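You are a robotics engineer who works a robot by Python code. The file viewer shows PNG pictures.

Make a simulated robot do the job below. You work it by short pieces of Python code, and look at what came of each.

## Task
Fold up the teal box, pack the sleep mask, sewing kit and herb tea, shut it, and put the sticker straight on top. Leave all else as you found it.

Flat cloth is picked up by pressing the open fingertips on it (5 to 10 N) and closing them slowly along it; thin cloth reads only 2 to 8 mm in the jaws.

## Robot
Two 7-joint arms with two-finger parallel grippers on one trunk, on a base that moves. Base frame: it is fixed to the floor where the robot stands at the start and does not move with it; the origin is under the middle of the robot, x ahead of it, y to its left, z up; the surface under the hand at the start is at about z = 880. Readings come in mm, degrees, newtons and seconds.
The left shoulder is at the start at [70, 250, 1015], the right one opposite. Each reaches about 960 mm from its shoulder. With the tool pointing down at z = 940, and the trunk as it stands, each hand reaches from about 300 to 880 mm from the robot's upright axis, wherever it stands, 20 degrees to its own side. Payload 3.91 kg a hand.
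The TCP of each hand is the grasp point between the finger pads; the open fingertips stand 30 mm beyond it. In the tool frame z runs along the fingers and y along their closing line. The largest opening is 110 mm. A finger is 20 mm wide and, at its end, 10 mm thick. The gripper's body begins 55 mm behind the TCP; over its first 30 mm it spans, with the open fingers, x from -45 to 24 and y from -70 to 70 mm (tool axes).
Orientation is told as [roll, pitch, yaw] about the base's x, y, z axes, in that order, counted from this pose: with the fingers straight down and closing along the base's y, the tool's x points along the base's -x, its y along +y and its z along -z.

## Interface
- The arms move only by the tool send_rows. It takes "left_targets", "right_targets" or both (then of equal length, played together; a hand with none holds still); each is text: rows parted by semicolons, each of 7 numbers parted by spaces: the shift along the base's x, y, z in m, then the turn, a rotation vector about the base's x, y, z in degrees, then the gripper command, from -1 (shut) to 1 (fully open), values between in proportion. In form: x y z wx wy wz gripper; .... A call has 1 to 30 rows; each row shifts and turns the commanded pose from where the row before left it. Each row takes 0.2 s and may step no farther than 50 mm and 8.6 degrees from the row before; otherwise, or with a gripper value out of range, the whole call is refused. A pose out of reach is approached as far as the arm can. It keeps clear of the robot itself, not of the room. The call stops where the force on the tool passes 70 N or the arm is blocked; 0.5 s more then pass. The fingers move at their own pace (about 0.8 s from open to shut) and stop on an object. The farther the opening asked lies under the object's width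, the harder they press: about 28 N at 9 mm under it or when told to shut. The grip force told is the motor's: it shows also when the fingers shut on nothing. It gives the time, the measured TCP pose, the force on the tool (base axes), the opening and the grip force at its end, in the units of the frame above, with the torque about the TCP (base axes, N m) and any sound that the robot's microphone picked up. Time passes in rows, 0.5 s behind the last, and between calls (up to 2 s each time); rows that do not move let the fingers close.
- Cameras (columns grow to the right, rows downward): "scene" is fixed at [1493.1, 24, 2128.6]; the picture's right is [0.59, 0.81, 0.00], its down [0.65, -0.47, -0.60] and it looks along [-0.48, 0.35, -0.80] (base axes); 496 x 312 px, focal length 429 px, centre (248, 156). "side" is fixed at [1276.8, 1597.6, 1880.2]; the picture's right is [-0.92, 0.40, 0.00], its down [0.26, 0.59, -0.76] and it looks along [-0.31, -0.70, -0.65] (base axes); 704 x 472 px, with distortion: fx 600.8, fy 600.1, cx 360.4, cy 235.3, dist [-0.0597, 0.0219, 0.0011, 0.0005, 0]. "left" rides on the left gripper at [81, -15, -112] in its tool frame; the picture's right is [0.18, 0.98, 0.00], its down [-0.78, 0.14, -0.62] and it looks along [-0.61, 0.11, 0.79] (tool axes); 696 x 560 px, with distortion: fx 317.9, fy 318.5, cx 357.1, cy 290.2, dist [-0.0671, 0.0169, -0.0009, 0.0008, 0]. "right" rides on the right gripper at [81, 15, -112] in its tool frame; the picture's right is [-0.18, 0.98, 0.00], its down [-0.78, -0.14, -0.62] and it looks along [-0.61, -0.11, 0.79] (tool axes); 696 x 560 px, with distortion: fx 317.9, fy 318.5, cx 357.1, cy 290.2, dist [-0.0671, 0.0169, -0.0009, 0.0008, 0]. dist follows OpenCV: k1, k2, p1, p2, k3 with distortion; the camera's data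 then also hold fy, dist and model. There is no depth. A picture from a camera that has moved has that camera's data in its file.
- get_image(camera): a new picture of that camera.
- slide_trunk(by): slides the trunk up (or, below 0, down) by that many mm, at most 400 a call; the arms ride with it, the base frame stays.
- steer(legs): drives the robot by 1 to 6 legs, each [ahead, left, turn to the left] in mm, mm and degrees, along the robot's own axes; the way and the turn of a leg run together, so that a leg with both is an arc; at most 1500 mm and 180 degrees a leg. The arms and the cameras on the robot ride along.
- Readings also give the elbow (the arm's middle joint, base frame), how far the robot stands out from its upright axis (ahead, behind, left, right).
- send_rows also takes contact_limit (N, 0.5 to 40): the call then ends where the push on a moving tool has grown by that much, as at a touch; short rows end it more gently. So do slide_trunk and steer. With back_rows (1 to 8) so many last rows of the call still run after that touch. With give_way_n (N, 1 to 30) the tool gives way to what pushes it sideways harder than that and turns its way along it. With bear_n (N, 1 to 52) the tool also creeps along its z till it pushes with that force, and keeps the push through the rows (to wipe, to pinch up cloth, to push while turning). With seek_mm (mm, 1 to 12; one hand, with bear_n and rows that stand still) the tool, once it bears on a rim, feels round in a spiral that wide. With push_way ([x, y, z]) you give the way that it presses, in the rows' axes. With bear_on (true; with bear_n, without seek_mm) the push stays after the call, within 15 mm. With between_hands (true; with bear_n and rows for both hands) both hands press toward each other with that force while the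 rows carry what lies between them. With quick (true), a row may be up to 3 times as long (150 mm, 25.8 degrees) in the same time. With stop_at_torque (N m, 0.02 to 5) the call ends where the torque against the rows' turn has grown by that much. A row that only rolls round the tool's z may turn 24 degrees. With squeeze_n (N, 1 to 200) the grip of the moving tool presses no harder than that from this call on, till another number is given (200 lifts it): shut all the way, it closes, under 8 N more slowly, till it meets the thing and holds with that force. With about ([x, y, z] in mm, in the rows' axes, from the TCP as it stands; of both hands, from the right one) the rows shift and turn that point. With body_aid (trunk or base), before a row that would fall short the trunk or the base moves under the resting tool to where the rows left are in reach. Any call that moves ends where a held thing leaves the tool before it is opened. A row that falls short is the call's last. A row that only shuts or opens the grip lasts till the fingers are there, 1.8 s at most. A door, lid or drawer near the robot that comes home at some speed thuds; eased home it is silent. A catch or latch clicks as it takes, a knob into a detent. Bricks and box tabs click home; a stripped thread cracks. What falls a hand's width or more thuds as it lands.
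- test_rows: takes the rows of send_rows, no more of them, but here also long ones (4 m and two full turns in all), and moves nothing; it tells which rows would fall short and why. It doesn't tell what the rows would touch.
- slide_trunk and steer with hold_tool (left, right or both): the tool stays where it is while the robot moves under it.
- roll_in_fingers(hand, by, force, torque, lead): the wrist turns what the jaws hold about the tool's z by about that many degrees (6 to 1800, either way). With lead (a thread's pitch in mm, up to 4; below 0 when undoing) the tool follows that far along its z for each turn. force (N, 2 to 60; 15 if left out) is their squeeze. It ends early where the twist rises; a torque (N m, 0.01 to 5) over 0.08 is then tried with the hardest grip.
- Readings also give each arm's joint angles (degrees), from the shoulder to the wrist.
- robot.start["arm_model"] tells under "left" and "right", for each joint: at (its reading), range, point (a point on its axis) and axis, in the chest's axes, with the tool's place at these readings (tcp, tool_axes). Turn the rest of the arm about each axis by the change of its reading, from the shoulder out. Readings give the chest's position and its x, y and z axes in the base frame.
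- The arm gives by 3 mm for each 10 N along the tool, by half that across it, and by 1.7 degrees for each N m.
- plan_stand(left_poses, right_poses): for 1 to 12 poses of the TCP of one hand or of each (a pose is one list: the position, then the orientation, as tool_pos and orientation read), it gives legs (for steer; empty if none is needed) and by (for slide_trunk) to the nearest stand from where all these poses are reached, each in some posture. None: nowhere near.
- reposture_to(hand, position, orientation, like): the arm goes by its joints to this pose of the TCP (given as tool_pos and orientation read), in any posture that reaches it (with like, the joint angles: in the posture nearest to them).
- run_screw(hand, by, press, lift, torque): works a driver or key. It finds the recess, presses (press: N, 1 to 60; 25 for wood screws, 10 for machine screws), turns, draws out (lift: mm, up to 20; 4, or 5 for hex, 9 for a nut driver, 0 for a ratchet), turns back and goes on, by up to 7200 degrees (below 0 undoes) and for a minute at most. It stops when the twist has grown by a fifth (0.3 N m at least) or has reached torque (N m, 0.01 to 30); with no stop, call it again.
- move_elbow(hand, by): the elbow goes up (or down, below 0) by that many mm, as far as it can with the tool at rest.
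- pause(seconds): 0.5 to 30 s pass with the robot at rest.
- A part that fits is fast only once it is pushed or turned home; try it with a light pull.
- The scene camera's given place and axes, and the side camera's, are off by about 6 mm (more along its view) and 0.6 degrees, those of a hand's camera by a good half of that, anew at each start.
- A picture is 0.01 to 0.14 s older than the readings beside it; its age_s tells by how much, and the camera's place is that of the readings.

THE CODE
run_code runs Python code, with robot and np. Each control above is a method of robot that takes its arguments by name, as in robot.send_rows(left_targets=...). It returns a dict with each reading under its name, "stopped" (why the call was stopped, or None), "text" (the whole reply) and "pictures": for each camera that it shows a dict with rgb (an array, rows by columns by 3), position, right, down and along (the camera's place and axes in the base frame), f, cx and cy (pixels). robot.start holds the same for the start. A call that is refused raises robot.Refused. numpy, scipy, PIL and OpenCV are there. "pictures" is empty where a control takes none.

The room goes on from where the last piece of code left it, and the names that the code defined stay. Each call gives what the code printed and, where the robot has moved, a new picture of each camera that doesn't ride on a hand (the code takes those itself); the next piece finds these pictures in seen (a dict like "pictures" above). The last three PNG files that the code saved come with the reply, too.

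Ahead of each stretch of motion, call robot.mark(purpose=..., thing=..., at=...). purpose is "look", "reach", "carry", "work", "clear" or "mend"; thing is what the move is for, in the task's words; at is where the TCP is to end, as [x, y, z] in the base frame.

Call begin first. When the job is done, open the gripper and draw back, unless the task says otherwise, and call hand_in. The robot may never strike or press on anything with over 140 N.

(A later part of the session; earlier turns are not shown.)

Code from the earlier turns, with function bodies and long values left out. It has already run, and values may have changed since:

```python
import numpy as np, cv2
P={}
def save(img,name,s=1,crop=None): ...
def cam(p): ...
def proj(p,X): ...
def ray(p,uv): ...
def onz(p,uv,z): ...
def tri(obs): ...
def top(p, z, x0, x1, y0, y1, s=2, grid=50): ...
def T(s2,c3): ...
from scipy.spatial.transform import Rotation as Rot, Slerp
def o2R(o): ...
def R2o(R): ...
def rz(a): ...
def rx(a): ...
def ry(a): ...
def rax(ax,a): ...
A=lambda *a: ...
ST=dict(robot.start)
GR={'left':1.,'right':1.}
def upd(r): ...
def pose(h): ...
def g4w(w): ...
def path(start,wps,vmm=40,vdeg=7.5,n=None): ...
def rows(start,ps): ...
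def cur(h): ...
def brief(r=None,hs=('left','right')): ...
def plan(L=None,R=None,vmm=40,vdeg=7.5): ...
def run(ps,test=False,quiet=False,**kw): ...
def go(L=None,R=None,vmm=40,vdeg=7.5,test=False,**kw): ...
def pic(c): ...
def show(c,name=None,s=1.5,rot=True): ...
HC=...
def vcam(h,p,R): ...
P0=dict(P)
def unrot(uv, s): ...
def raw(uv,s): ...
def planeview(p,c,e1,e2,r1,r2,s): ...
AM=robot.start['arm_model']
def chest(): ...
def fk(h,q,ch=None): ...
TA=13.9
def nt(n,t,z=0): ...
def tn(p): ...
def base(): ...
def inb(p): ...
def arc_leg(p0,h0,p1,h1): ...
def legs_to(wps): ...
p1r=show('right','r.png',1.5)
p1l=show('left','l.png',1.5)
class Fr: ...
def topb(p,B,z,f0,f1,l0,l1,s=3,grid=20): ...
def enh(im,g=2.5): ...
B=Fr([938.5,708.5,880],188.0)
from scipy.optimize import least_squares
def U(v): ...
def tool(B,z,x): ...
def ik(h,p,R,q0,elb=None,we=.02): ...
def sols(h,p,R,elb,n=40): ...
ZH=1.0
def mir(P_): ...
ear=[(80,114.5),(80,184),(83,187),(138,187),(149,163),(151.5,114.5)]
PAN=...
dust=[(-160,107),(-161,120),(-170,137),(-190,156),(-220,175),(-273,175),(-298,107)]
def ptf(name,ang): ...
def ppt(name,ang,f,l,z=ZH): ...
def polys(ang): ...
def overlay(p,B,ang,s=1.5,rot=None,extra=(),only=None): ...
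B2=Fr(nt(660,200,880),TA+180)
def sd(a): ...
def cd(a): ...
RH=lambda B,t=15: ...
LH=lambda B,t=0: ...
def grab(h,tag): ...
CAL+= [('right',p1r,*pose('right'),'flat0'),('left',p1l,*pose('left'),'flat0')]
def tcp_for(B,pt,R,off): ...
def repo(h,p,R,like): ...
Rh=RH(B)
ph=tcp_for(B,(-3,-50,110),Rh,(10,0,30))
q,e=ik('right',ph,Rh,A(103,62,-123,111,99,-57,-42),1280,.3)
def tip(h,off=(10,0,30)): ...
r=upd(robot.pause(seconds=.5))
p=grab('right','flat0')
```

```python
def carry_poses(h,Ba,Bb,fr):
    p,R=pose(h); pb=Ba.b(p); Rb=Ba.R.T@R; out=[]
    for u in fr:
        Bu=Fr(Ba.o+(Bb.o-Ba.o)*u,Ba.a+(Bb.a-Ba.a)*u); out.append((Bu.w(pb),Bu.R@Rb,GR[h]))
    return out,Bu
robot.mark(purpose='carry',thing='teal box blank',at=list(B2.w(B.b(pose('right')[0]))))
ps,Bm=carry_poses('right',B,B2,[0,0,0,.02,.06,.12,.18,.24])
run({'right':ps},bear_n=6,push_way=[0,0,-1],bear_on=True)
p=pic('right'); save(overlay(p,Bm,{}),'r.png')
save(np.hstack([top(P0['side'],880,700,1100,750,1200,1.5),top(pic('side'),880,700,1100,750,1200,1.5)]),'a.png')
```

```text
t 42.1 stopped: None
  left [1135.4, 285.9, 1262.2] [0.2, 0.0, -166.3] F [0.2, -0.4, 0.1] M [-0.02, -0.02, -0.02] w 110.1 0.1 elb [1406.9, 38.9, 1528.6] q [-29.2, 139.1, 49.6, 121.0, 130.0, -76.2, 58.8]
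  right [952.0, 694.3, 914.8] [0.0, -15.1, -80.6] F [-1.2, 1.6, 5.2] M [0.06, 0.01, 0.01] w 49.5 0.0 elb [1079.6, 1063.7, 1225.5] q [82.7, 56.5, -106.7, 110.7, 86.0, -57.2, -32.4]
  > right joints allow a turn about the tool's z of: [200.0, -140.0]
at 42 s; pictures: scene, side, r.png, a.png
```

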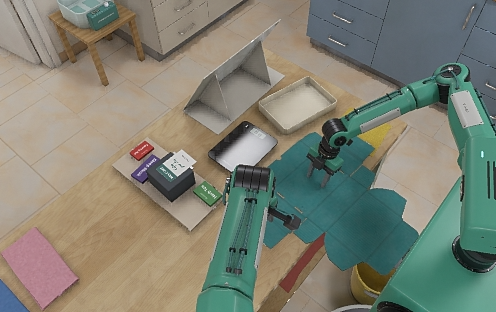

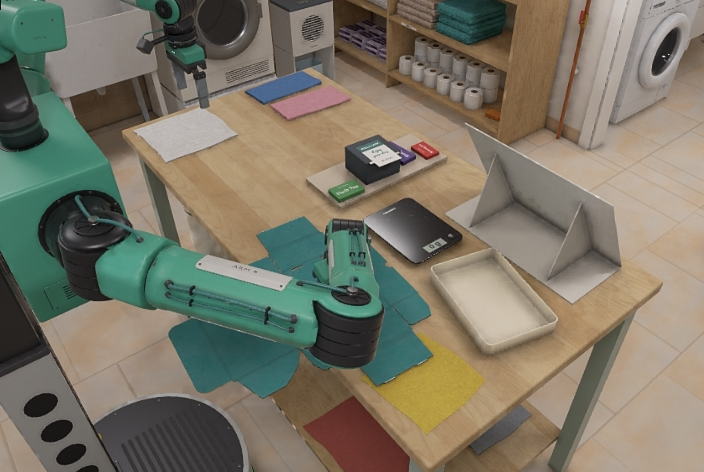

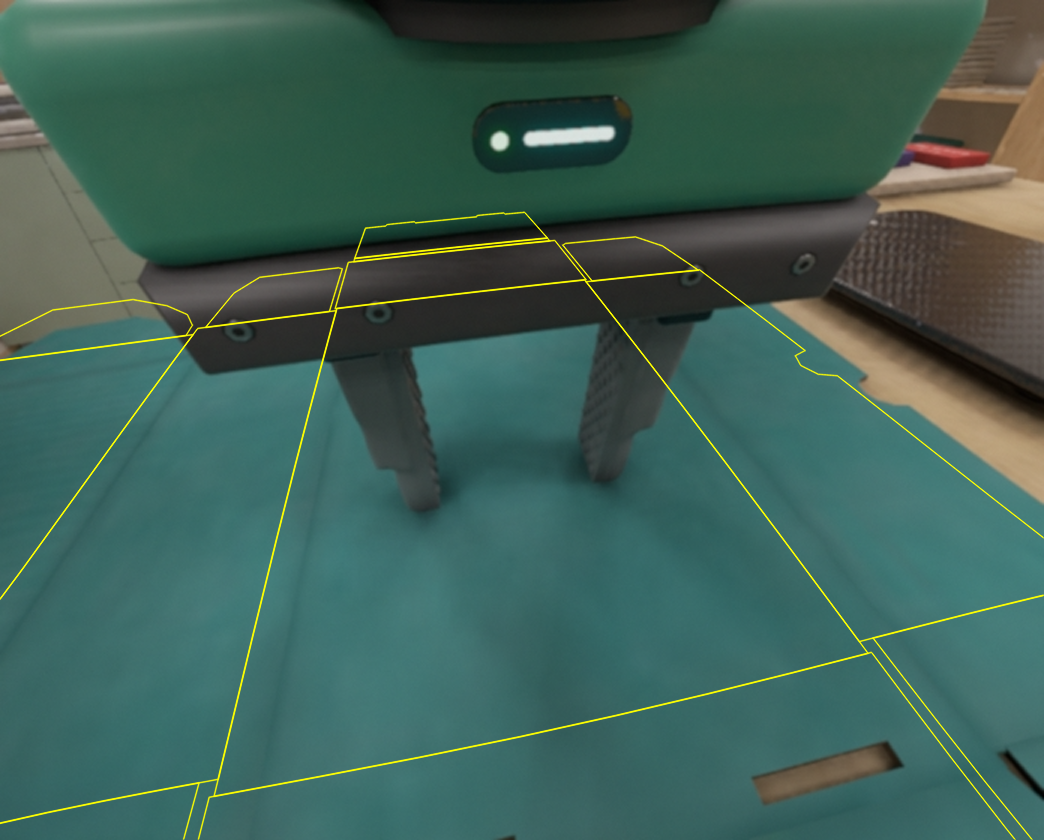

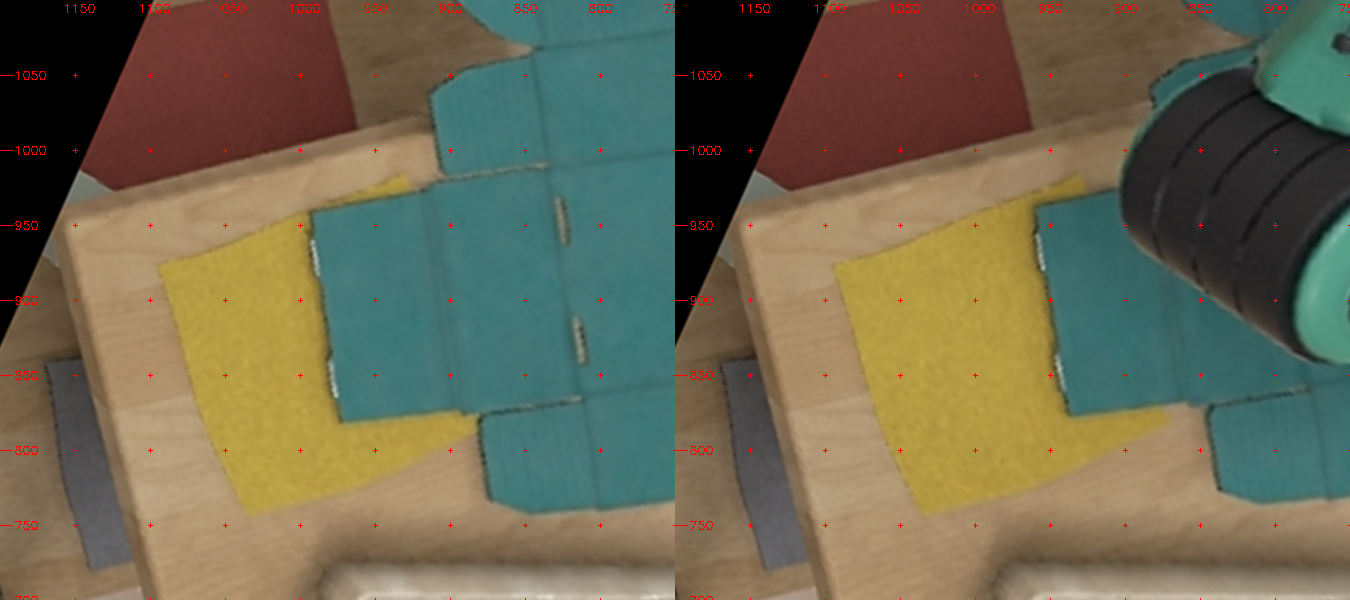

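```python
from scipy.ndimage import map_coordinates
HC0={h:(HC[h][0].copy(),HC[h][1].copy()) for h in HC}
# exact nominal mounts from the reported data
for h,p,tp,tR,_ in CAL[:2]:
    print(h,(np.array(p['position'])-tp)@tR,(np.array([p['right'],p['down'],p['along']])@tR).round(4))
CM={'left':np.zeros(6),'right':np.zeros(6),'side':np.zeros(6),'scene':np.zeros(6)}
def corr(p,c,x=None):
    x=CM[c] if x is None else x
    M=np.array([p['right'],p['down'],p['along']],float); M2=Rot.from_rotvec(np.radians(x[3:])).as_matrix()@M
    d=dict(p); d.update(position=np.array(p['position'])+x[:3]@M,right=M2[0],down=M2[1],along=M2[2]); return d
def teal(rgb):
    r=rgb.astype(np.float32)+8; t=(r[...,1]+r[...,2])/2/r[...,0]; return np.log(t)
def tealv(rgb):
    r=rgb.astype(np.float32); return (r[...,1]+r[...,2])/2-r[...,0]
def sil_edges():
    E=[]  # (a,b,inward normal) in flat coords
    def add(pl_,inside):
        for a,b in zip(pl_,pl_[1:]):
            a=A(*a);b=A(*b);d=U(b-a);n=A(-d[1],d[0])
            if n@(A(*inside)-a)<0:n=-n
            E.append((a,b,n))
    add([(152.5,110),(152.5,15)],(0,0));add([(152.5,-110),(152.5,-15)],(0,0))
    for sg in(1,-1):
        m=lambda P_:[(f,l*sg) for f,l in P_]
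        for k in(1,-1):
            add(m([(k*86,187),(k*136,187)]),(0,0)); add(m([(k*149.2,160),(k*151.3,118)]),(0,0)) if k==1 else None
            add(m([(k*72.8,208),(k*70.6,276)]),(0,240*sg))
            # slots
            c=A(k*40,112*sg)
            for a,b in[((27,114.6),(53,114.6)),((27,109.4),(53,109.4)),((24,111),(24,113)),((56,111),(56,113))]:
                a=A(k*a[0],a[1]*sg);b=A(k*b[0],b[1]*sg);d=U(b-a);n=A(-d[1],d[0])
                if n@(c-a)>0:n=-n
                E.append((a,b,n))
        add(m([(24,279),(-24,279)]),(0,0)); add(m([(-223,175),(-270,175)]),(0,0))
    return E
def hand_mask(h,p,w):
    # pixels hidden by the own gripper
    t,M=HC[h]; d=dict(p); d.update(position=t,right=M[0],down=M[1],along=M[2])
    m=np.zeros(p['rgb'].shape[:2],np.uint8)
    def hull(x,y,z):
        g=np.array([(a,b,c) for a in np.linspace(*x,3) for b in np.linspace(*y,7) for c in np.linspace(*z,5)]); u=proj(d,g); u=u[u[:,0]>-900]
        cv2.fillConvexPoly(m,cv2.convexHull(u.astype(np.int32)),1)
    hull((-25,26),(-72,72),(-115,-50))
    for s in(1,-1): hull((-12,12),(s*(w/2-2),s*(w/2+18)),(-55,33))
    m[440:]=1
    return cv2.dilate(m,np.ones((9,9),np.uint8))
def find_edges(p,Bq,mask=None,rng=6,z=1.8,step=5):
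    tv=cv2.GaussianBlur(tealv(p['rgb']),(0,0),.7); out=[]
    for a,b,n in sil_edges():
        slot=abs(abs(a[1])-112)<3 and abs(a[0])<60
        for u in np.linspace(0,1,max(2,int(np.linalg.norm(b-a)/step))):
            x=a+u*(b-a); X=Bq.w(np.array([[*x,z],[*(x+n),z],[*(x+U(b-a)),z]])); uv=proj(p,X)
            if not(8<uv[0,0]<tv.shape[1]-8 and 8<uv[0,1]<tv.shape[0]-8): continue
            if mask is not None and mask[int(uv[0,1]),int(uv[0,0])]: continue
            tg=U(uv[2]-uv[0]); nn=A(-tg[1],tg[0]); nn*=np.sign(nn@(uv[1]-uv[0])); sc=nn@(uv[1]-uv[0])
            if slot and sc<.6: continue
            rr=max(rng*sc,2.5); s=np.arange(-rr,rr,.25); pts=uv[0]+s[:,None]*nn
            v=map_coordinates(tv,[pts[:,1],pts[:,0]],order=1); g=np.gradient(v); i=g.argmax()
            if g[i]<2. or i<2 or i>len(s)-3: continue
            lo,hi=max(i-6,0),min(i+7,len(s)); w=np.clip(g[lo:hi],0,None)**2
            out.append((x,uv[0]+nn*(s[lo:hi]@w/w.sum()),nn,n))
    return out
def fit_flat(obs,B0,rngs=(10,5,3),z=1.8):
    x=A(B0.o[0],B0.o[1],B0.a)
    for rng in rngs:
        mk=lambda x:Fr([x[0],x[1],B0.o[2]],x[2])
        Es=[(p,find_edges(p,mk(x),m,rng,z)) for p,m in obs]; Es=[(p,e) for p,e in Es if e]
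        def f(x): return np.concatenate([((proj(p,mk(x).w(np.array([[*e[0],z] for e in E])))-np.array([e[1] for e in E]))*np.array([e[2] for e in E])).sum(1) for p,E in Es])
        s=least_squares(f,x,loss='soft_l1',f_scale=.7); x=s.x
    print('fit',x.round(2),'n',len(s.fun),'rms',np.sqrt(np.mean(s.fun**2)).round(2),'med',np.median(np.abs(s.fun)).round(2)); return mk(x)
Ws=[110,110,110,49.6]
for (h,p_,tp,tR,_),w in zip(CAL,Ws): fit_flat([(p_,hand_mask(h,p_,w))],B)
fit_flat([(P0['side'],None)],Fr([928.5,709.5,880],188.));fit_flat([(P0['scene'],None)],Fr([949,718,880],188.));
save(topb(p,Bm,2,-200,170,-200,100,3),'a.png')
```

```text
right [  80.38904546   14.2972963  -111.18128749] [[-0.1781  0.984  -0.001 ]
 [-0.7749 -0.1408 -0.6162]
 [-0.6064 -0.1091  0.7876]]
left [  81.4353983   -13.81666006 -111.72428477] [[ 0.1801  0.9836  0.0017]
 [-0.7751  0.1429 -0.6154]
 [-0.6056  0.1096  0.7882]]
fit [939.18 708.42 188.11] n 175 rms 0.43 med 0.32
fit [941.97 700.53 188.69] n 106 rms 0.44 med 0.28
fit [934.05 704.16 187.8 ] n 51 rms 1.06 med 0.47
fit [935.56 705.14 187.7 ] n 45 rms 1.82 med 1.22
fit [928.26 710.31 188.38] n 182 rms 0.45 med 0.31
fit [949.55 717.24 187.92] n 182 rms 0.34 med 0.18
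at 42 s; pictures: a.png
```

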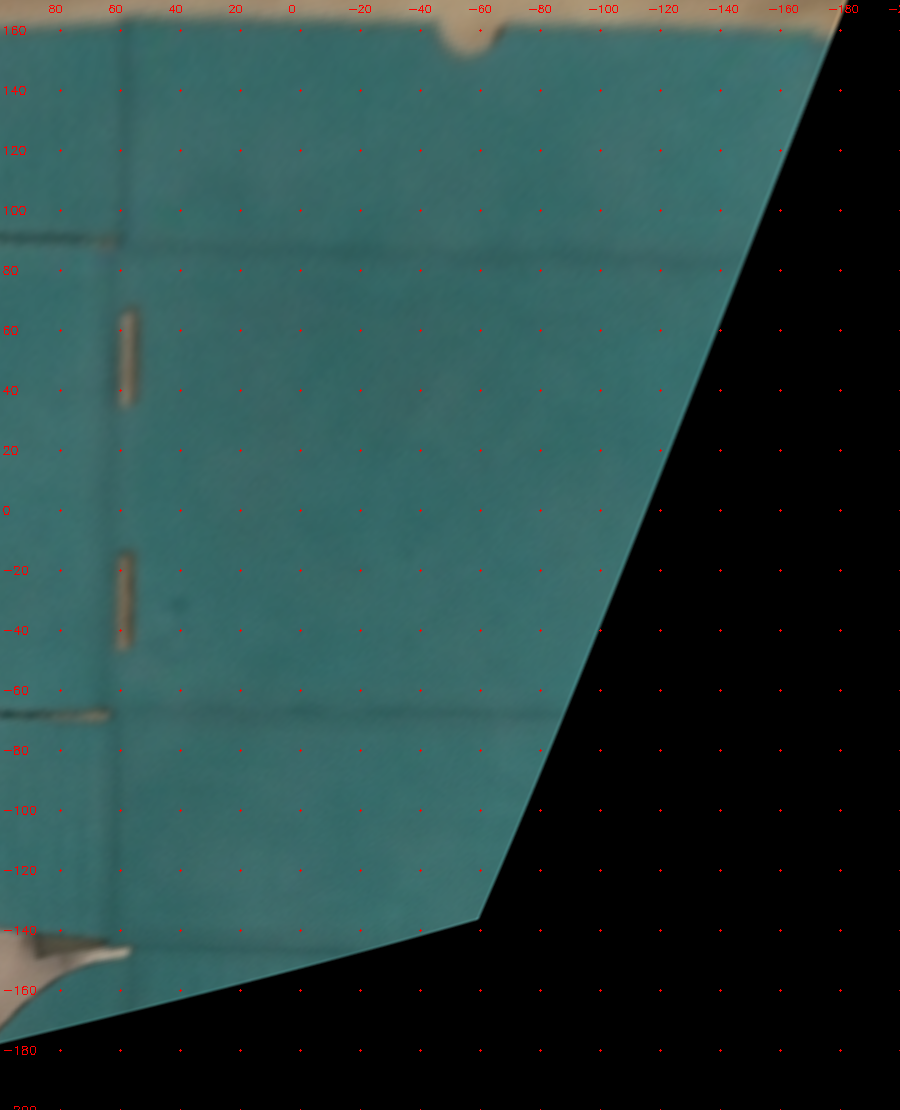

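```python
HC={'left':(A(81,-15,-112),None),'right':(A(81,15,-112),None)}
for h,sg in(('left',1),('right',-1)):
    al=U((-0.605,0.1099*sg,0.7886)); rt=U((0.1787*sg,0.9839,0)); rt=U(rt-(rt@al)*al); HC[h]=(HC[h][0],np.array([rt,np.cross(al,rt),al]))
def toolcam(h,x=None):
    t,M=HC[h]; d=dict(P[h]); d.update(position=t,right=M[0],down=M[1],along=M[2]); return corr(d,h,x)
def ringc(p,uv):
    g=p['rgb'].astype(np.float32).mean(2); x,y=np.round(uv).astype(int); w=g[y-13:y+14,x-13:x+14]; w=np.clip(w-np.median(w)-10,0,None); w=(w>0.3*w.max())*1.
    yy,xx=np.nonzero(w); c,r_=cv2.minEnclosingCircle(np.c_[xx,yy].astype(np.float32)); return A(x-13+c[0],y-13+c[1])
SCR={'right':[ringc(p1r,unrot(u,1.5)) for u in[(238,330),(377,312),(692,275),(803,264)]],'left':[ringc(p1l,unrot(u,1.5)) for u in[(162,244),(282,256),(618,292),(768,313)]]}
for a,b in zip(SCR['left'],SCR['right']): print(tri([(toolcam('left'),a),(toolcam('right'),b)]))
VIEWS=[('right',p1r,110,0),('left',p1l,110,0),('right',CAL[2][1],110,0),('right',CAL[3][1],49.6,0),('side',P0['side'],None,0),('scene',P0['scene'],None,0)]
BS=[Fr([936,705,880],188.)]
def BA(VIEWS,BS,iters=(10,5,3)):
    cams=list(CM); nb=len(BS)
    x=np.r_[np.concatenate([CM[c] for c in cams]),np.concatenate([[b.o[0],b.o[1],b.a] for b in BS]),1,1,24,-61,52,25]
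    for rng in iters:
        un=lambda x:({c:x[6*i:6*i+6] for i,c in enumerate(cams)},[Fr([x[24+3*i],x[25+3*i],880],x[26+3*i]) for i in range(nb)],x[24+3*nb:26+3*nb],x[-4:])
        cm,bs,sc,_=un(x); Es=[]
        for c,p,w,k in VIEWS:
            pc=corr(p,c,cm[c]); m=hand_mask(c,p,w) if w else None
            bq=bs[k]
            if rng==iters[0] and not cm[c].any():
                import io,contextlib
                with contextlib.redirect_stdout(io.StringIO()): bq=fit_flat([(pc,m)],bq,(16,8,4))
            E=find_edges(pc,bq,m,min(rng,5)); Es.append((c,p,k,np.array([e[0] for e in E]),np.array([e[1] for e in E]),np.array([e[2] for e in E]),np.array([e[3] for e in E])))
        def f(x,parts=False):
            cm,bs,sc,s=un(x); R_=[]
            for c,p,k,X,uv,nn,n in Es:
                R_.append(((proj(corr(p,c,cm[c]),bs[k].w(np.c_[X*sc,np.full(len(X),1.8)]))-uv)*nn).sum(1)*.5)
            for h in('left','right'):
                R_.append((proj(toolcam(h,cm[h]),np.array([[s[0],y,s[1]] for y in(s[2],s[3],-s[3],-s[2])]))-np.array(SCR[h])).ravel()*1.)
            if parts: return R_
            for c in cams: R_.append(cm[c]/(A(2,2,2,.35,.35,.35) if c in('left','right') else A(6,6,10,.6,.6,.6)))
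            R_.append([(s[0]-24)/1.])
            return np.concatenate(R_)
        s=least_squares(f,x,loss='soft_l1',f_scale=1.); x=s.x
    cm,bs,sc,s_=un(x); print({c:v.round(2).tolist() for c,v in cm.items()},[(b.o.round(1),round(b.a,2)) for b in bs],sc.round(4),s_.round(1))
    print([round(float(np.sqrt(np.mean(np.square(r_)))),2) for r_ in f(x,True)]); return cm,bs
cm,bs=BA(VIEWS,BS)
```

```text
(array([ 37.79778018,  37.45478045, -77.6350629 ]), [0.7, 0.7])
(array([ 36.46807988,  22.12328466, -76.56830935]), [0.5, 0.5])
(array([ 29.10377017, -20.42781452, -71.59637745]), [0.1, 0.1])
(array([ 27.90549811, -40.69405319, -70.99829018]), [0.7, 0.7])
{'left': [-3.9, 0.47, 5.91, 0.32, 0.37, -0.17], 'right': [-0.18, 1.45, 0.66, -0.19, -0.39, -0.38], 'side': [-4.2, -1.37, -2.84, -0.01, 0.22, -0.58], 'scene': [-0.84, -2.22, -0.45, 0.02, 0.63, -0.16]} [(array([938.3, 703.9, 880. ]), np.float64(187.94))] [1.0088 1.0007] [ 23.8 -67.4  44.1  24. ]
[0.18, 0.16, 0.42, 0.43, 0.12, 0.12, 1.55, 1.37]
at 42 s; pictures: none, as the robot has not moved
```

```python
import io,contextlib
OFF=np.zeros(9)
def sil_edges():
    E=[]
    def add(pl_,inside,g):
        for a,b in zip(pl_,pl_[1:]):
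            a=A(*a);b=A(*b);d=U(b-a);n=A(-d[1],d[0])
            if n@(A(*inside)-a)<0:n=-n
            E.append((a-n*OFF[g],b-n*OFF[g],n,g))
    add([(152.5,110),(152.5,15)],(0,0),0);add([(152.5,-110),(152.5,-15)],(0,0),0)
    for sg in(1,-1):
        m=lambda P_:[(f,l*sg) for f,l in P_]
        for k in(1,-1):
            add(m([(k*86,187),(k*136,187)]),(0,0),1); add(m([(k*149.2,160),(k*151.3,118)]),(0,0),2) if k==1 else None
            add(m([(k*72.8,208),(k*70.6,276)]),(0,240*sg),3)
            c=A(k*40,112*sg)
            for a,b,g in[((27,114.6),(53,114.6),4),((27,109.4),(53,109.4),5),((24,111),(24,113),6),((56,111),(56,113),7)]:
                a=A(k*a[0],a[1]*sg);b=A(k*b[0],b[1]*sg);d=U(b-a);n=A(-d[1],d[0])
                if n@(c-a)>0:n=-n
                E.append((a-n*OFF[g],b-n*OFF[g],n,g))
        add(m([(24,279),(-24,279)]),(0,0),8)
    return E
def find_edges(p,Bq,mask=None,rng=6,z=1.8,step=5):
    tv=cv2.GaussianBlur(tealv(p['rgb']),(0,0),.7); out=[]
    for a,b,n,gi in sil_edges():
        slot=gi in(4,5,6,7)
        for u in np.linspace(0,1,max(2,int(np.linalg.norm(b-a)/step))):
            x=a+u*(b-a); X=Bq.w(np.array([[*x,z],[*(x+n),z],[*(x+U(b-a)),z]])); uv=proj(p,X)
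            if not(8<uv[0,0]<tv.shape[1]-8 and 8<uv[0,1]<tv.shape[0]-8): continue
            if mask is not None and mask[int(uv[0,1]),int(uv[0,0])]: continue
            tg=U(uv[2]-uv[0]); nn=A(-tg[1],tg[0]); nn*=np.sign(nn@(uv[1]-uv[0])); sc=nn@(uv[1]-uv[0])
            if slot and sc<.6: continue
            rr=max(rng*sc,2.5); s=np.arange(-rr,rr,.25); pts=uv[0]+s[:,None]*nn
            v=map_coordinates(tv,[pts[:,1],pts[:,0]],order=1); g=np.gradient(v); i=g.argmax()
            if g[i]<1.5 or i<2 or i>len(s)-3: continue
            lo,hi=max(i-6,0),min(i+7,len(s)); w=np.clip(g[lo:hi],0,None)**2
            out.append((x,uv[0]+nn*(s[lo:hi]@w/w.sum()),nn,n,gi))
    return out
def BA(VIEWS,BS,iters=3):
    global OFF
    cams=list(CM); nb=len(BS)
    x=np.r_[np.concatenate([CM[c] for c in cams]),np.concatenate([[b.o[0],b.o[1],b.a] for b in BS]),np.zeros(9),24,-67,44,24]
    un=lambda x:({c:x[6*i:6*i+6] for i,c in enumerate(cams)},[Fr([x[24+3*i],x[25+3*i],880],x[26+3*i]) for i in range(nb)],x[-13:-4],x[-4:])
    for it in range(iters):
        cm,bs,_,_=un(x); Es=[]
        for c,p,w,k in VIEWS:
            pc=corr(p,c,cm[c]); m=hand_mask(c,p,w) if w else None
            with contextlib.redirect_stdout(io.StringIO()): bq=fit_flat([(pc,m)],bs[k],(14,6,3) if it==0 else (4,))
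            E=find_edges(pc,bq,m,3); Es.append((c,p,k,*[np.array([e[j] for e in E]) for j in range(5)]))
        def f(x,parts=False):
            cm,bs,of,s=un(x); R_=[]
            for c,p,k,X,uv,nn,n,g in Es:
                R_.append(((proj(corr(p,c,cm[c]),bs[k].w(np.c_[X-n*of[g][:,None],np.full(len(X),1.8)]))-uv)*nn).sum(1)*.5)
            for h in('left','right'):
                R_.append((proj(toolcam(h,cm[h]),np.array([[s[0],y,s[1]] for y in(s[2],s[3],-s[3],-s[2])]))-np.array(SCR[h])).ravel()*WS)
            if parts: return R_
            for c in cams: R_.append(cm[c]/(A(3,3,3,.35,.35,.35) if c in('left','right') else A(6,6,10,.6,.6,.6)))
            R_.append([(s[0]-24)/1.]); R_.append((of+OFF)/1.5)
            return np.concatenate(R_)
        x=least_squares(f,x).x; res=f(x,True); OFF=OFF+x[-13:-4]; x[-13:-4]=0
    cm,bs,_,s_=un(x); print({c:v.round(2).tolist() for c,v in cm.items()},[(b.o.round(1),round(b.a,2)) for b in bs],OFF.round(1),s_.round(1))
    print([round(float(np.sqrt(np.mean(np.square(r_)))),2) for r_ in res]); return cm,bs
WS=1.;cm,bs=BA(VIEWS,BS)
WS=.01;cm2,bs2=BA(VIEWS,BS)
def fingers(w):
    L=[]
    for s in(1,-1):
        a,b=s*w/2,s*(w/2+10); L+=[[(10,a,-50),(10,a,30),(10,b,30),(10,b,0)],[(10,a,30),(-10,a,30),(-10,a,-50)]]
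    return L
def fcheck(h,p,w,x):
    d=toolcam(h,x); im=cv2.resize(p['rgb'],None,fx=3,fy=3,interpolation=cv2.INTER_CUBIC)
    for v in fingers(w):
        u=((proj(d,np.array(v,float))+.5)*3-.5); cv2.polylines(im,[(u*16).astype(np.int32)],False,(255,255,0),1,cv2.LINE_AA,4)
    return np.ascontiguousarray(im[600:1150,450:1650][::-1,::-1])
save(np.vstack([fcheck('right',p1r,110,cm['right']),fcheck('left',p1l,110,cm['left'])]),'a.png')
save(np.vstack([fcheck('right',p1r,110,cm2['right']),fcheck('left',p1l,110,cm2['left'])]),'b.png')
```

```text
{'left': [-3.86, 0.56, 5.81, 0.43, 0.42, -0.29], 'right': [-0.1, 1.74, 0.51, -0.2, -0.34, -0.5], 'side': [-3.58, 0.53, -3.2, -0.08, 0.24, -0.61], 'scene': [-1.89, -0.92, -0.56, -0.04, 0.59, -0.3]} [(array([938.2, 703.9, 880. ]), np.float64(187.86))] [ 1.5  0.3  0.5  0.5  0.2  0.1  0.8 -0.8  0.4] [ 23.7 -67.8  44.   24. ]
[0.16, 0.16, 0.38, 0.28, 0.1, 0.09, 1.33, 1.21]
Traceback (most recent call last):
  File "code22", line 65, in <module>
    WS=.01;cm2,bs2=BA(VIEWS,BS)
                   ~~^^^^^^^^^^
  File "code22", line 49, in BA
    with contextlib.redirect_stdout(io.StringIO()): bq=fit_flat([(pc,m)],bs[k],(14,6,3) if it==0 else (4,))
                                                       ~~~~~~~~^^^^^^^^^^^^^^^^^^^^^^^^^^^^^^^^^^^^^^^^^^^^
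  File "code20", line 70, in fit_flat
    s=least_squares(f,x,loss='soft_l1',f_scale=.7); x=s.x
  File "code20", line 69, in f
    def f(x): return np.concatenate([((proj(p,mk(x).w(np.array([[*e[0],z] for e in E])))-np.array([e[1] for e in E]))*np.array([e[2] for e in E])).sum(1) for p,E in Es])
                     ~~~~~~~~~~~~~~^^^^^^^^^^^^^^^^^^^^^^^^^^^^^^^^^^^^^^^^^^^^^^^^^^^^^^^^^^^^^^^^^^^^^^^^^^^^^^^^^^^^^^^^^^^^^^^^^^^^^^^^^^^^^^^^^^^^^^^^^^^^^^^^^^^^^^
ValueError: need at least one array to concatenate
at 42 s; pictures: none, as the robot has not moved
```

```python
def fingers(w):
    L=[]
    for s in(1,-1):
        a,b=s*w/2,s*(w/2+10); L+=[[(10,a,-50),(10,a,30),(10,b,30),(10,b,0)],[(10,a,30),(-10,a,30),(-10,a,-50)]]
    return L
def fcheck(h,p,w,x):
    d=toolcam(h,x); im=cv2.resize(p['rgb'],None,fx=3,fy=3,interpolation=cv2.INTER_CUBIC)
    for v in fingers(w):
        u=((proj(d,np.array(v,float))+.5)*3-.5); cv2.polylines(im,[(u*16).astype(np.int32)],False,(255,255,0),1,cv2.LINE_AA,4)
    return np.ascontiguousarray(im[550:1150,400:1700][::-1,::-1])
CM.update(cm)
for c,p_,w,k in VIEWS:
    try: fit_flat([(corr(p_,c),hand_mask(c,p_,w) if w else None)],bs[0],(4,3))
    except Exception as ex: print(c,ex)
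save(np.vstack([fcheck('right',p1r,110,cm['right']),fcheck('left',p1l,110,cm['left'])]),'a.png')
save(np.vstack([fcheck('right',p1r,110,np.zeros(6)),fcheck('left',p1l,110,np.zeros(6))]),'b.png')
```

```text
fit [938.33 703.96 187.78] n 165 rms 0.31 med 0.19
fit [938.32 703.75 187.86] n 105 rms 0.3 med 0.19
fit [938.49 703.68 187.97] n 61 rms 0.66 med 0.32
fit [937.74 704.   187.76] n 44 rms 0.3 med 0.21
fit [938.19 703.93 187.9 ] n 164 rms 0.19 med 0.14
fit [938.22 703.93 187.89] n 164 rms 0.18 med 0.11
at 42 s; pictures: a.png, b.png
```

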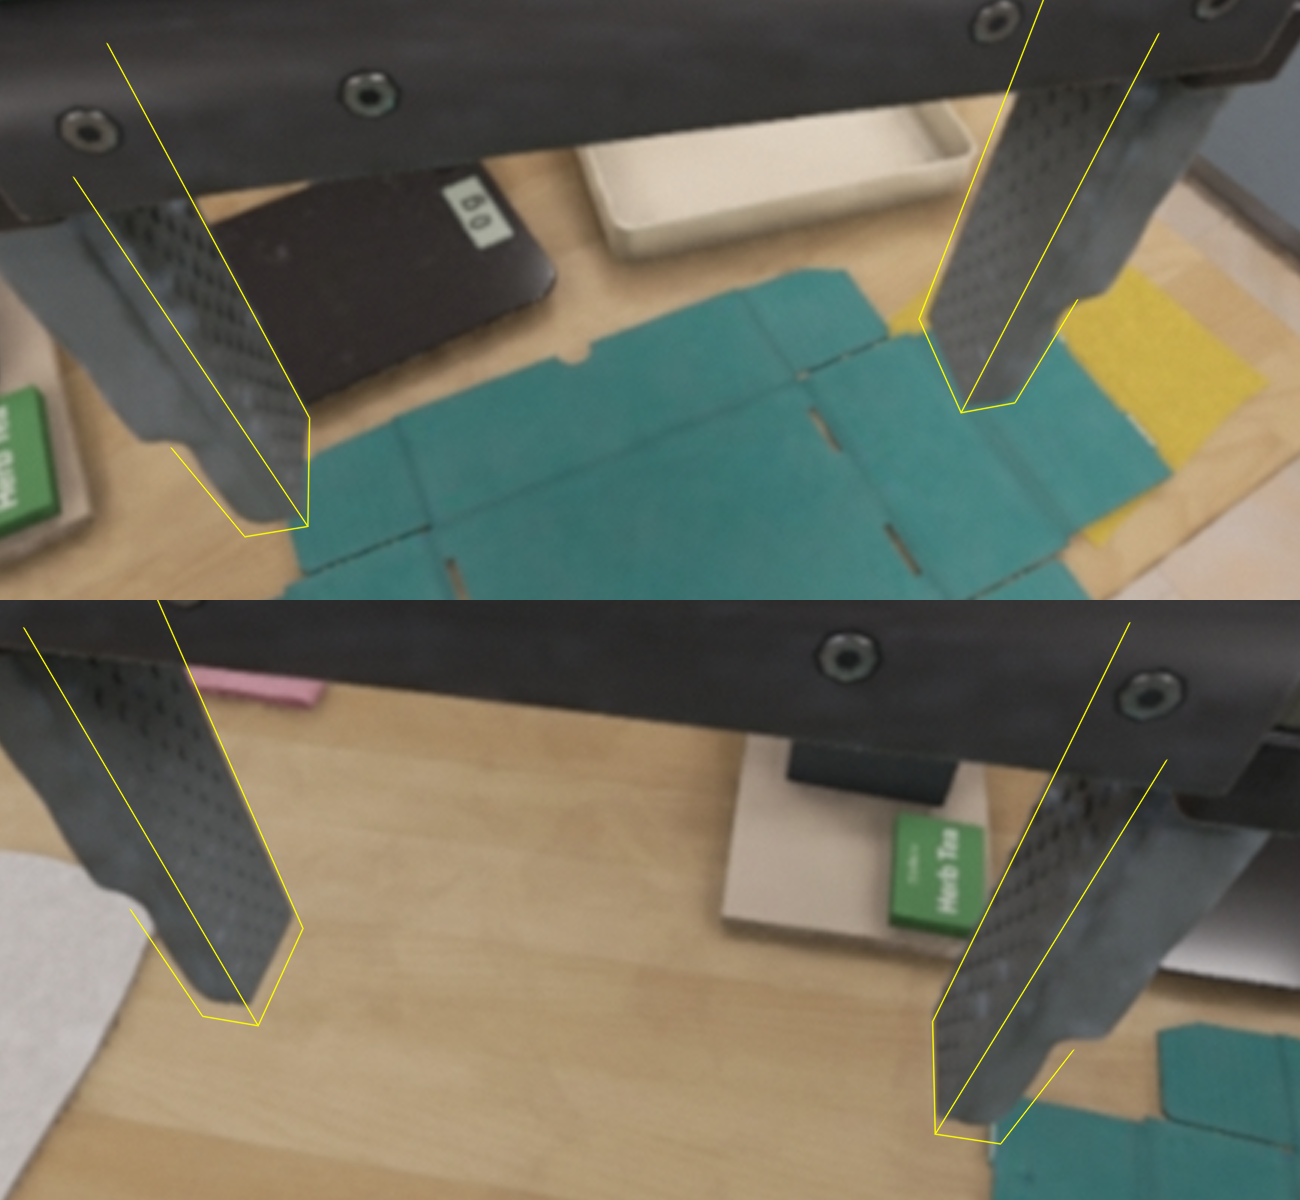

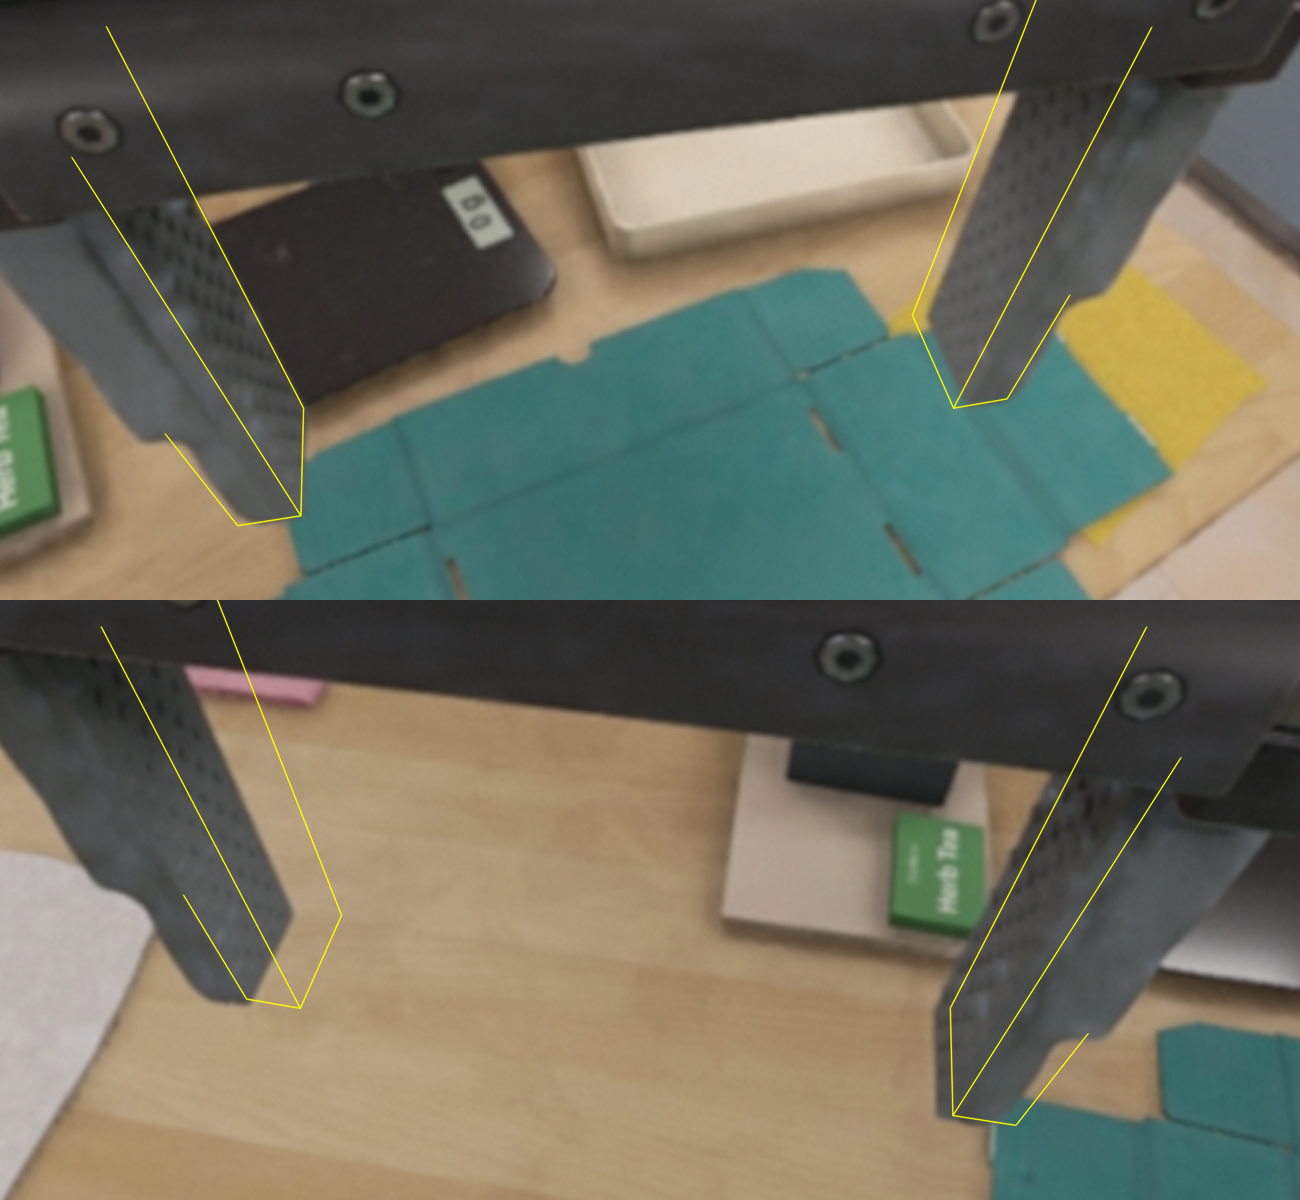

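```python
def cp(c): return corr(pic(c),c)
def fit_any(cs,B0,rngs=(14,6,3)):
    obs=[]
    for c in cs:
        p=pic(c); obs.append((corr(p,c),hand_mask(c,p,ST[c+'_width']) if c in('left','right') else None))
    return fit_flat(obs,B0,rngs)
B=bs[0]
Bn=fit_any(['side','scene','left'],Fr([947,672,880],190.))
Bn=fit_any(['right','left'],Bn,(5,3))
print(Bn.b(tip('right')),tn(Bn.o))
save(overlay(cp('right'),Bn,{}),'r.png');save(overlay(cp('left'),Bn,{}),'l.png')
```

```text
fit [947.13 670.17 188.94] n 353 rms 0.41 med 0.16
fit [947.45 670.6  188.93] n 131 rms 0.42 med 0.19
[ -8.1599546  -24.54692343   3.23077599] [631.80050937 423.35773441 880.        ]
at 42 s; pictures: r.png, l.png
```

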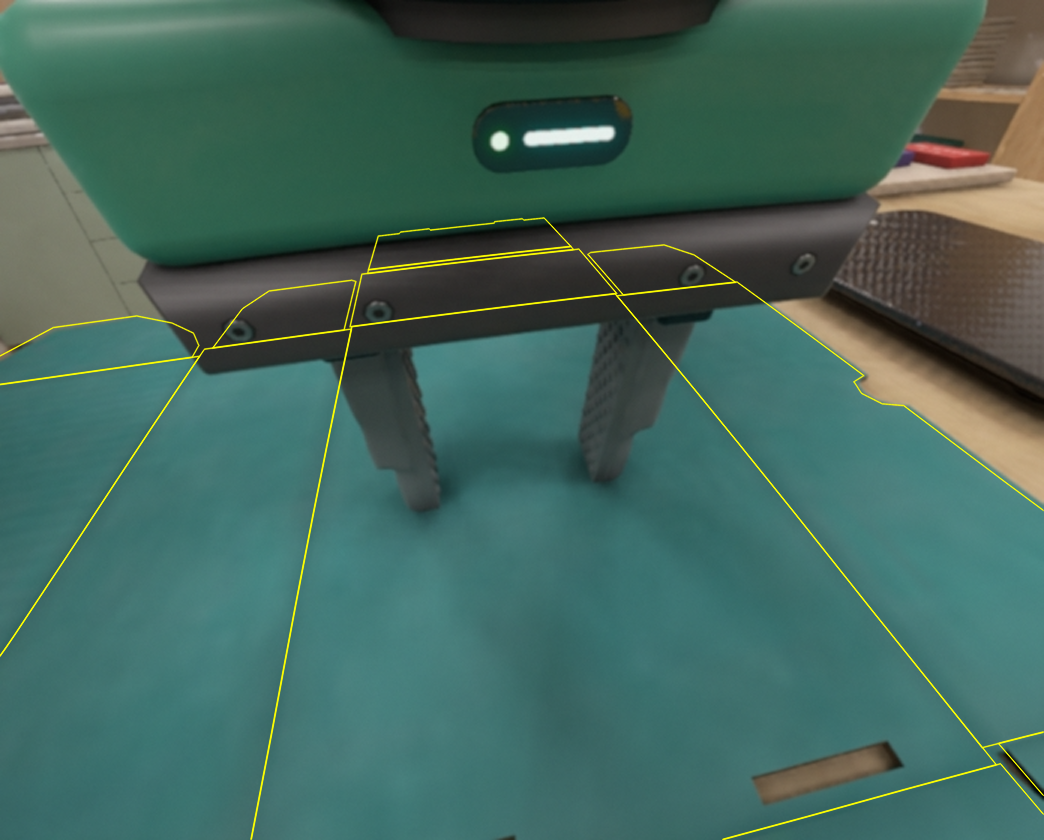

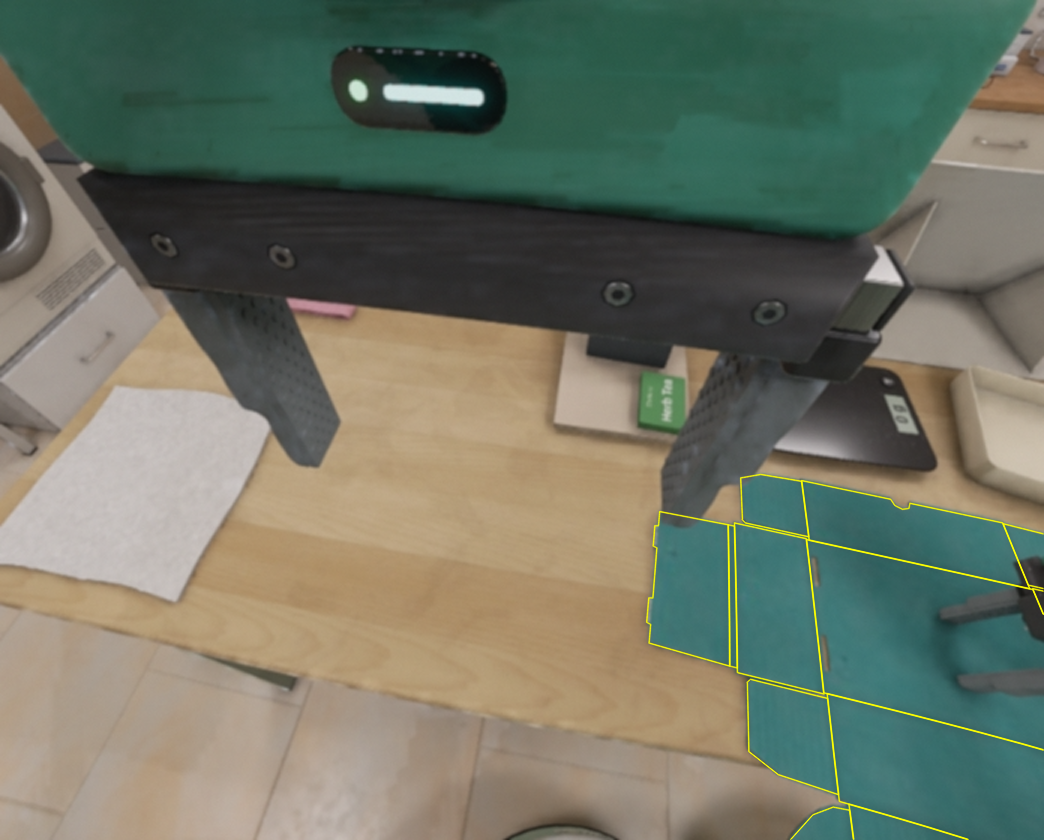

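```python
ps,_=carry_poses('right',Bn,B2,[0,0,0,.02,.06,.13,.22,.32,.42,.52,.62,.72,.82,.9,.96,.99,1])
run({'right':ps},bear_n=14,push_way=[0,0,-1],bear_on=True)
Bn=fit_any(['side','scene','left'],B2,(25,14,6,3))
Bn=fit_any(['right','left'],Bn,(5,3))
print(Bn.b(tip('right')),tn(Bn.o))
save(overlay(cp('right'),Bn,{}),'r.png');save(overlay(cp('left'),Bn,{}),'l.png')
```

```text
t 45.1 stopped: stopped in row 13 (right hand): the force on the tool passed its limit at 88 N (the readings are from after the stop); the commanded pose is now the measured one
  left [1135.5, 285.2, 1263.6] [0.2, 0.0, -166.2] F [0.6, -0.3, 0.4] M [-0.02, -0.05, -0.04] w 110.1 0.0 elb [1406.9, 38.9, 1528.6] q [-29.1, 139.1, 49.6, 121.0, 130.1, -76.2, 58.8]
  right [999.8, 569.4, 914.1] [0.0, -14.8, -77.5] F [-0.9, 0.9, 3.7] M [0.01, 0.05, -0.03] w 49.3 0.1 elb [1022.9, 969.5, 1204.2] q [80.3, 40.4, -104.0, 111.7, 79.2, -59.8, -16.0]
  > right joints allow a turn about the tool's z of: [190.0, -150.0]
  > stops so far: 1, the hardest at 88 N
  > stopped in row 13 (right hand): the force on the tool passed its limit at 88 N (the readings are from after the stop); the commanded pose is now the measured one
fit [1030.09  447.7   195.66] n 51 rms 0.9 med 0.69
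fit [1027.45  452.68  195.51] n 14 rms 1.38 med 1.0
[  -4.67603703 -121.86593665    2.54084076] [657.11027377 192.60099061 880.        ]
at 45 s; hardest force stop 88 N; pictures: scene, side, r.png, l.png
```

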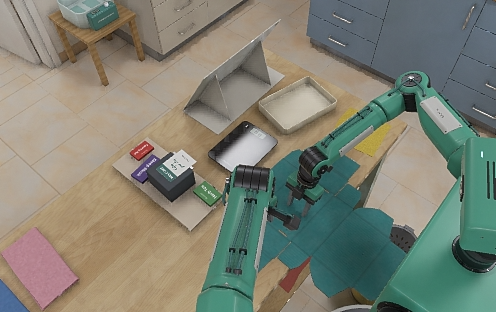

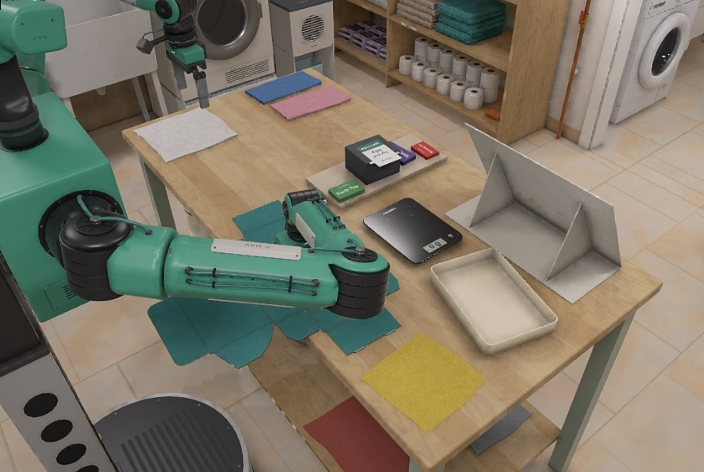

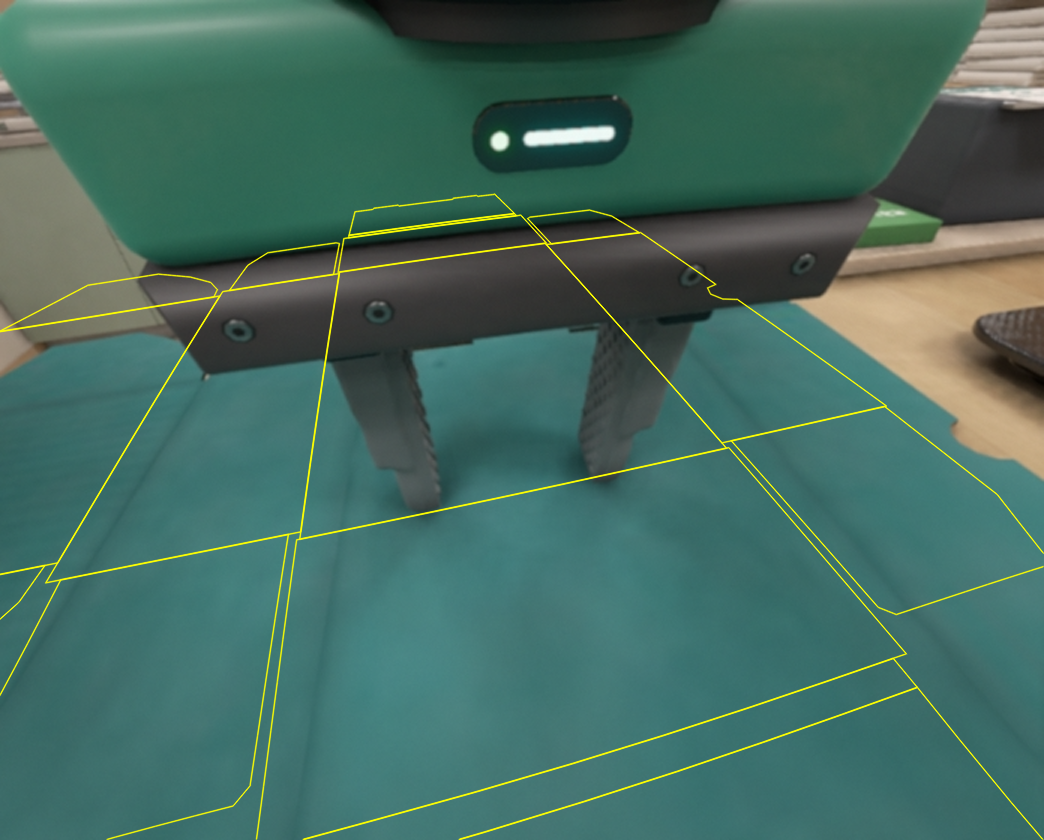

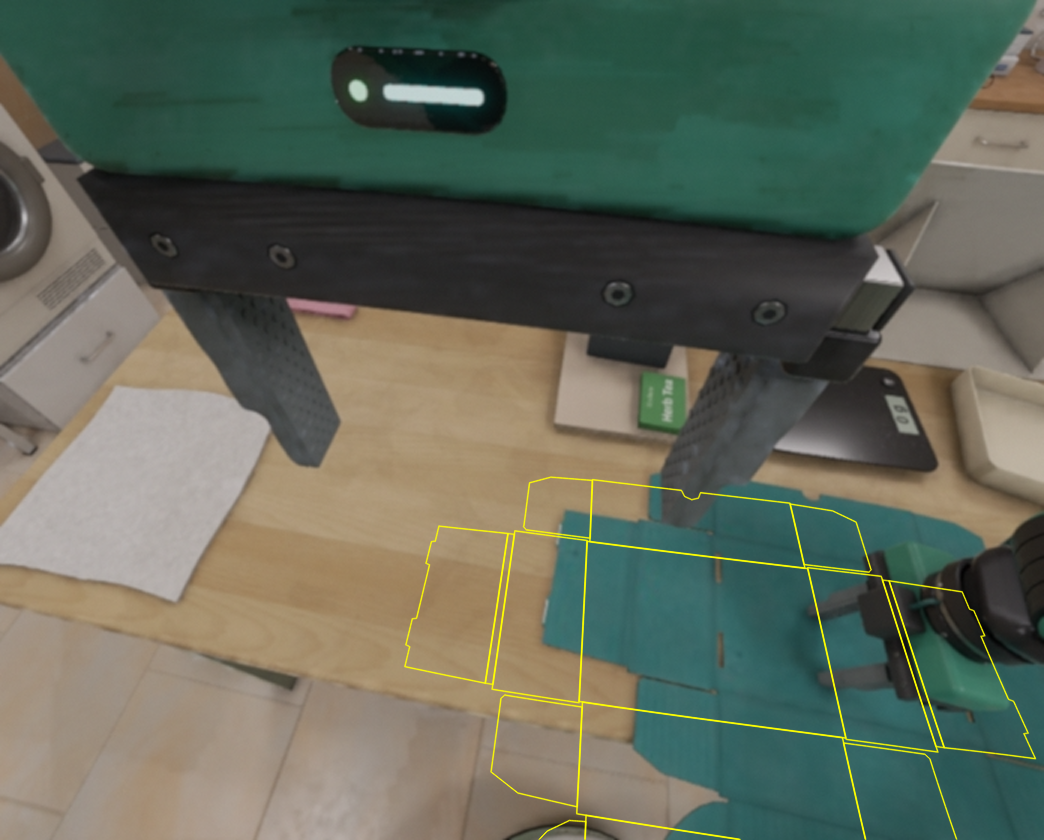

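```python
t_=tip('right')
Bn=fit_any(['side','scene','left'],Fr([t_[0]-8,t_[1]+10,880],191.5),(20,12,6,3))
Bn=fit_any(['right','left'],Bn,(5,3))
print(Bn.b(tip('right')),tn(Bn.o))
save(overlay(cp('right'),Bn,{}),'r.png');save(overlay(cp('left'),Bn,{}),'l.png')
save(topb(corr(P0['side'],'side'),Bn,0,-200,400,-450,450,1.5,50),'a.png')
```

```text
fit [978.38 572.81 190.69] n 308 rms 0.49 med 0.25
fit [977.48 572.67 190.88] n 134 rms 0.4 med 0.27
[-21.24679785   5.42048747   2.54084076] [637.42543083 321.0824926  880.        ]
at 45 s; pictures: r.png, l.png, a.png
```

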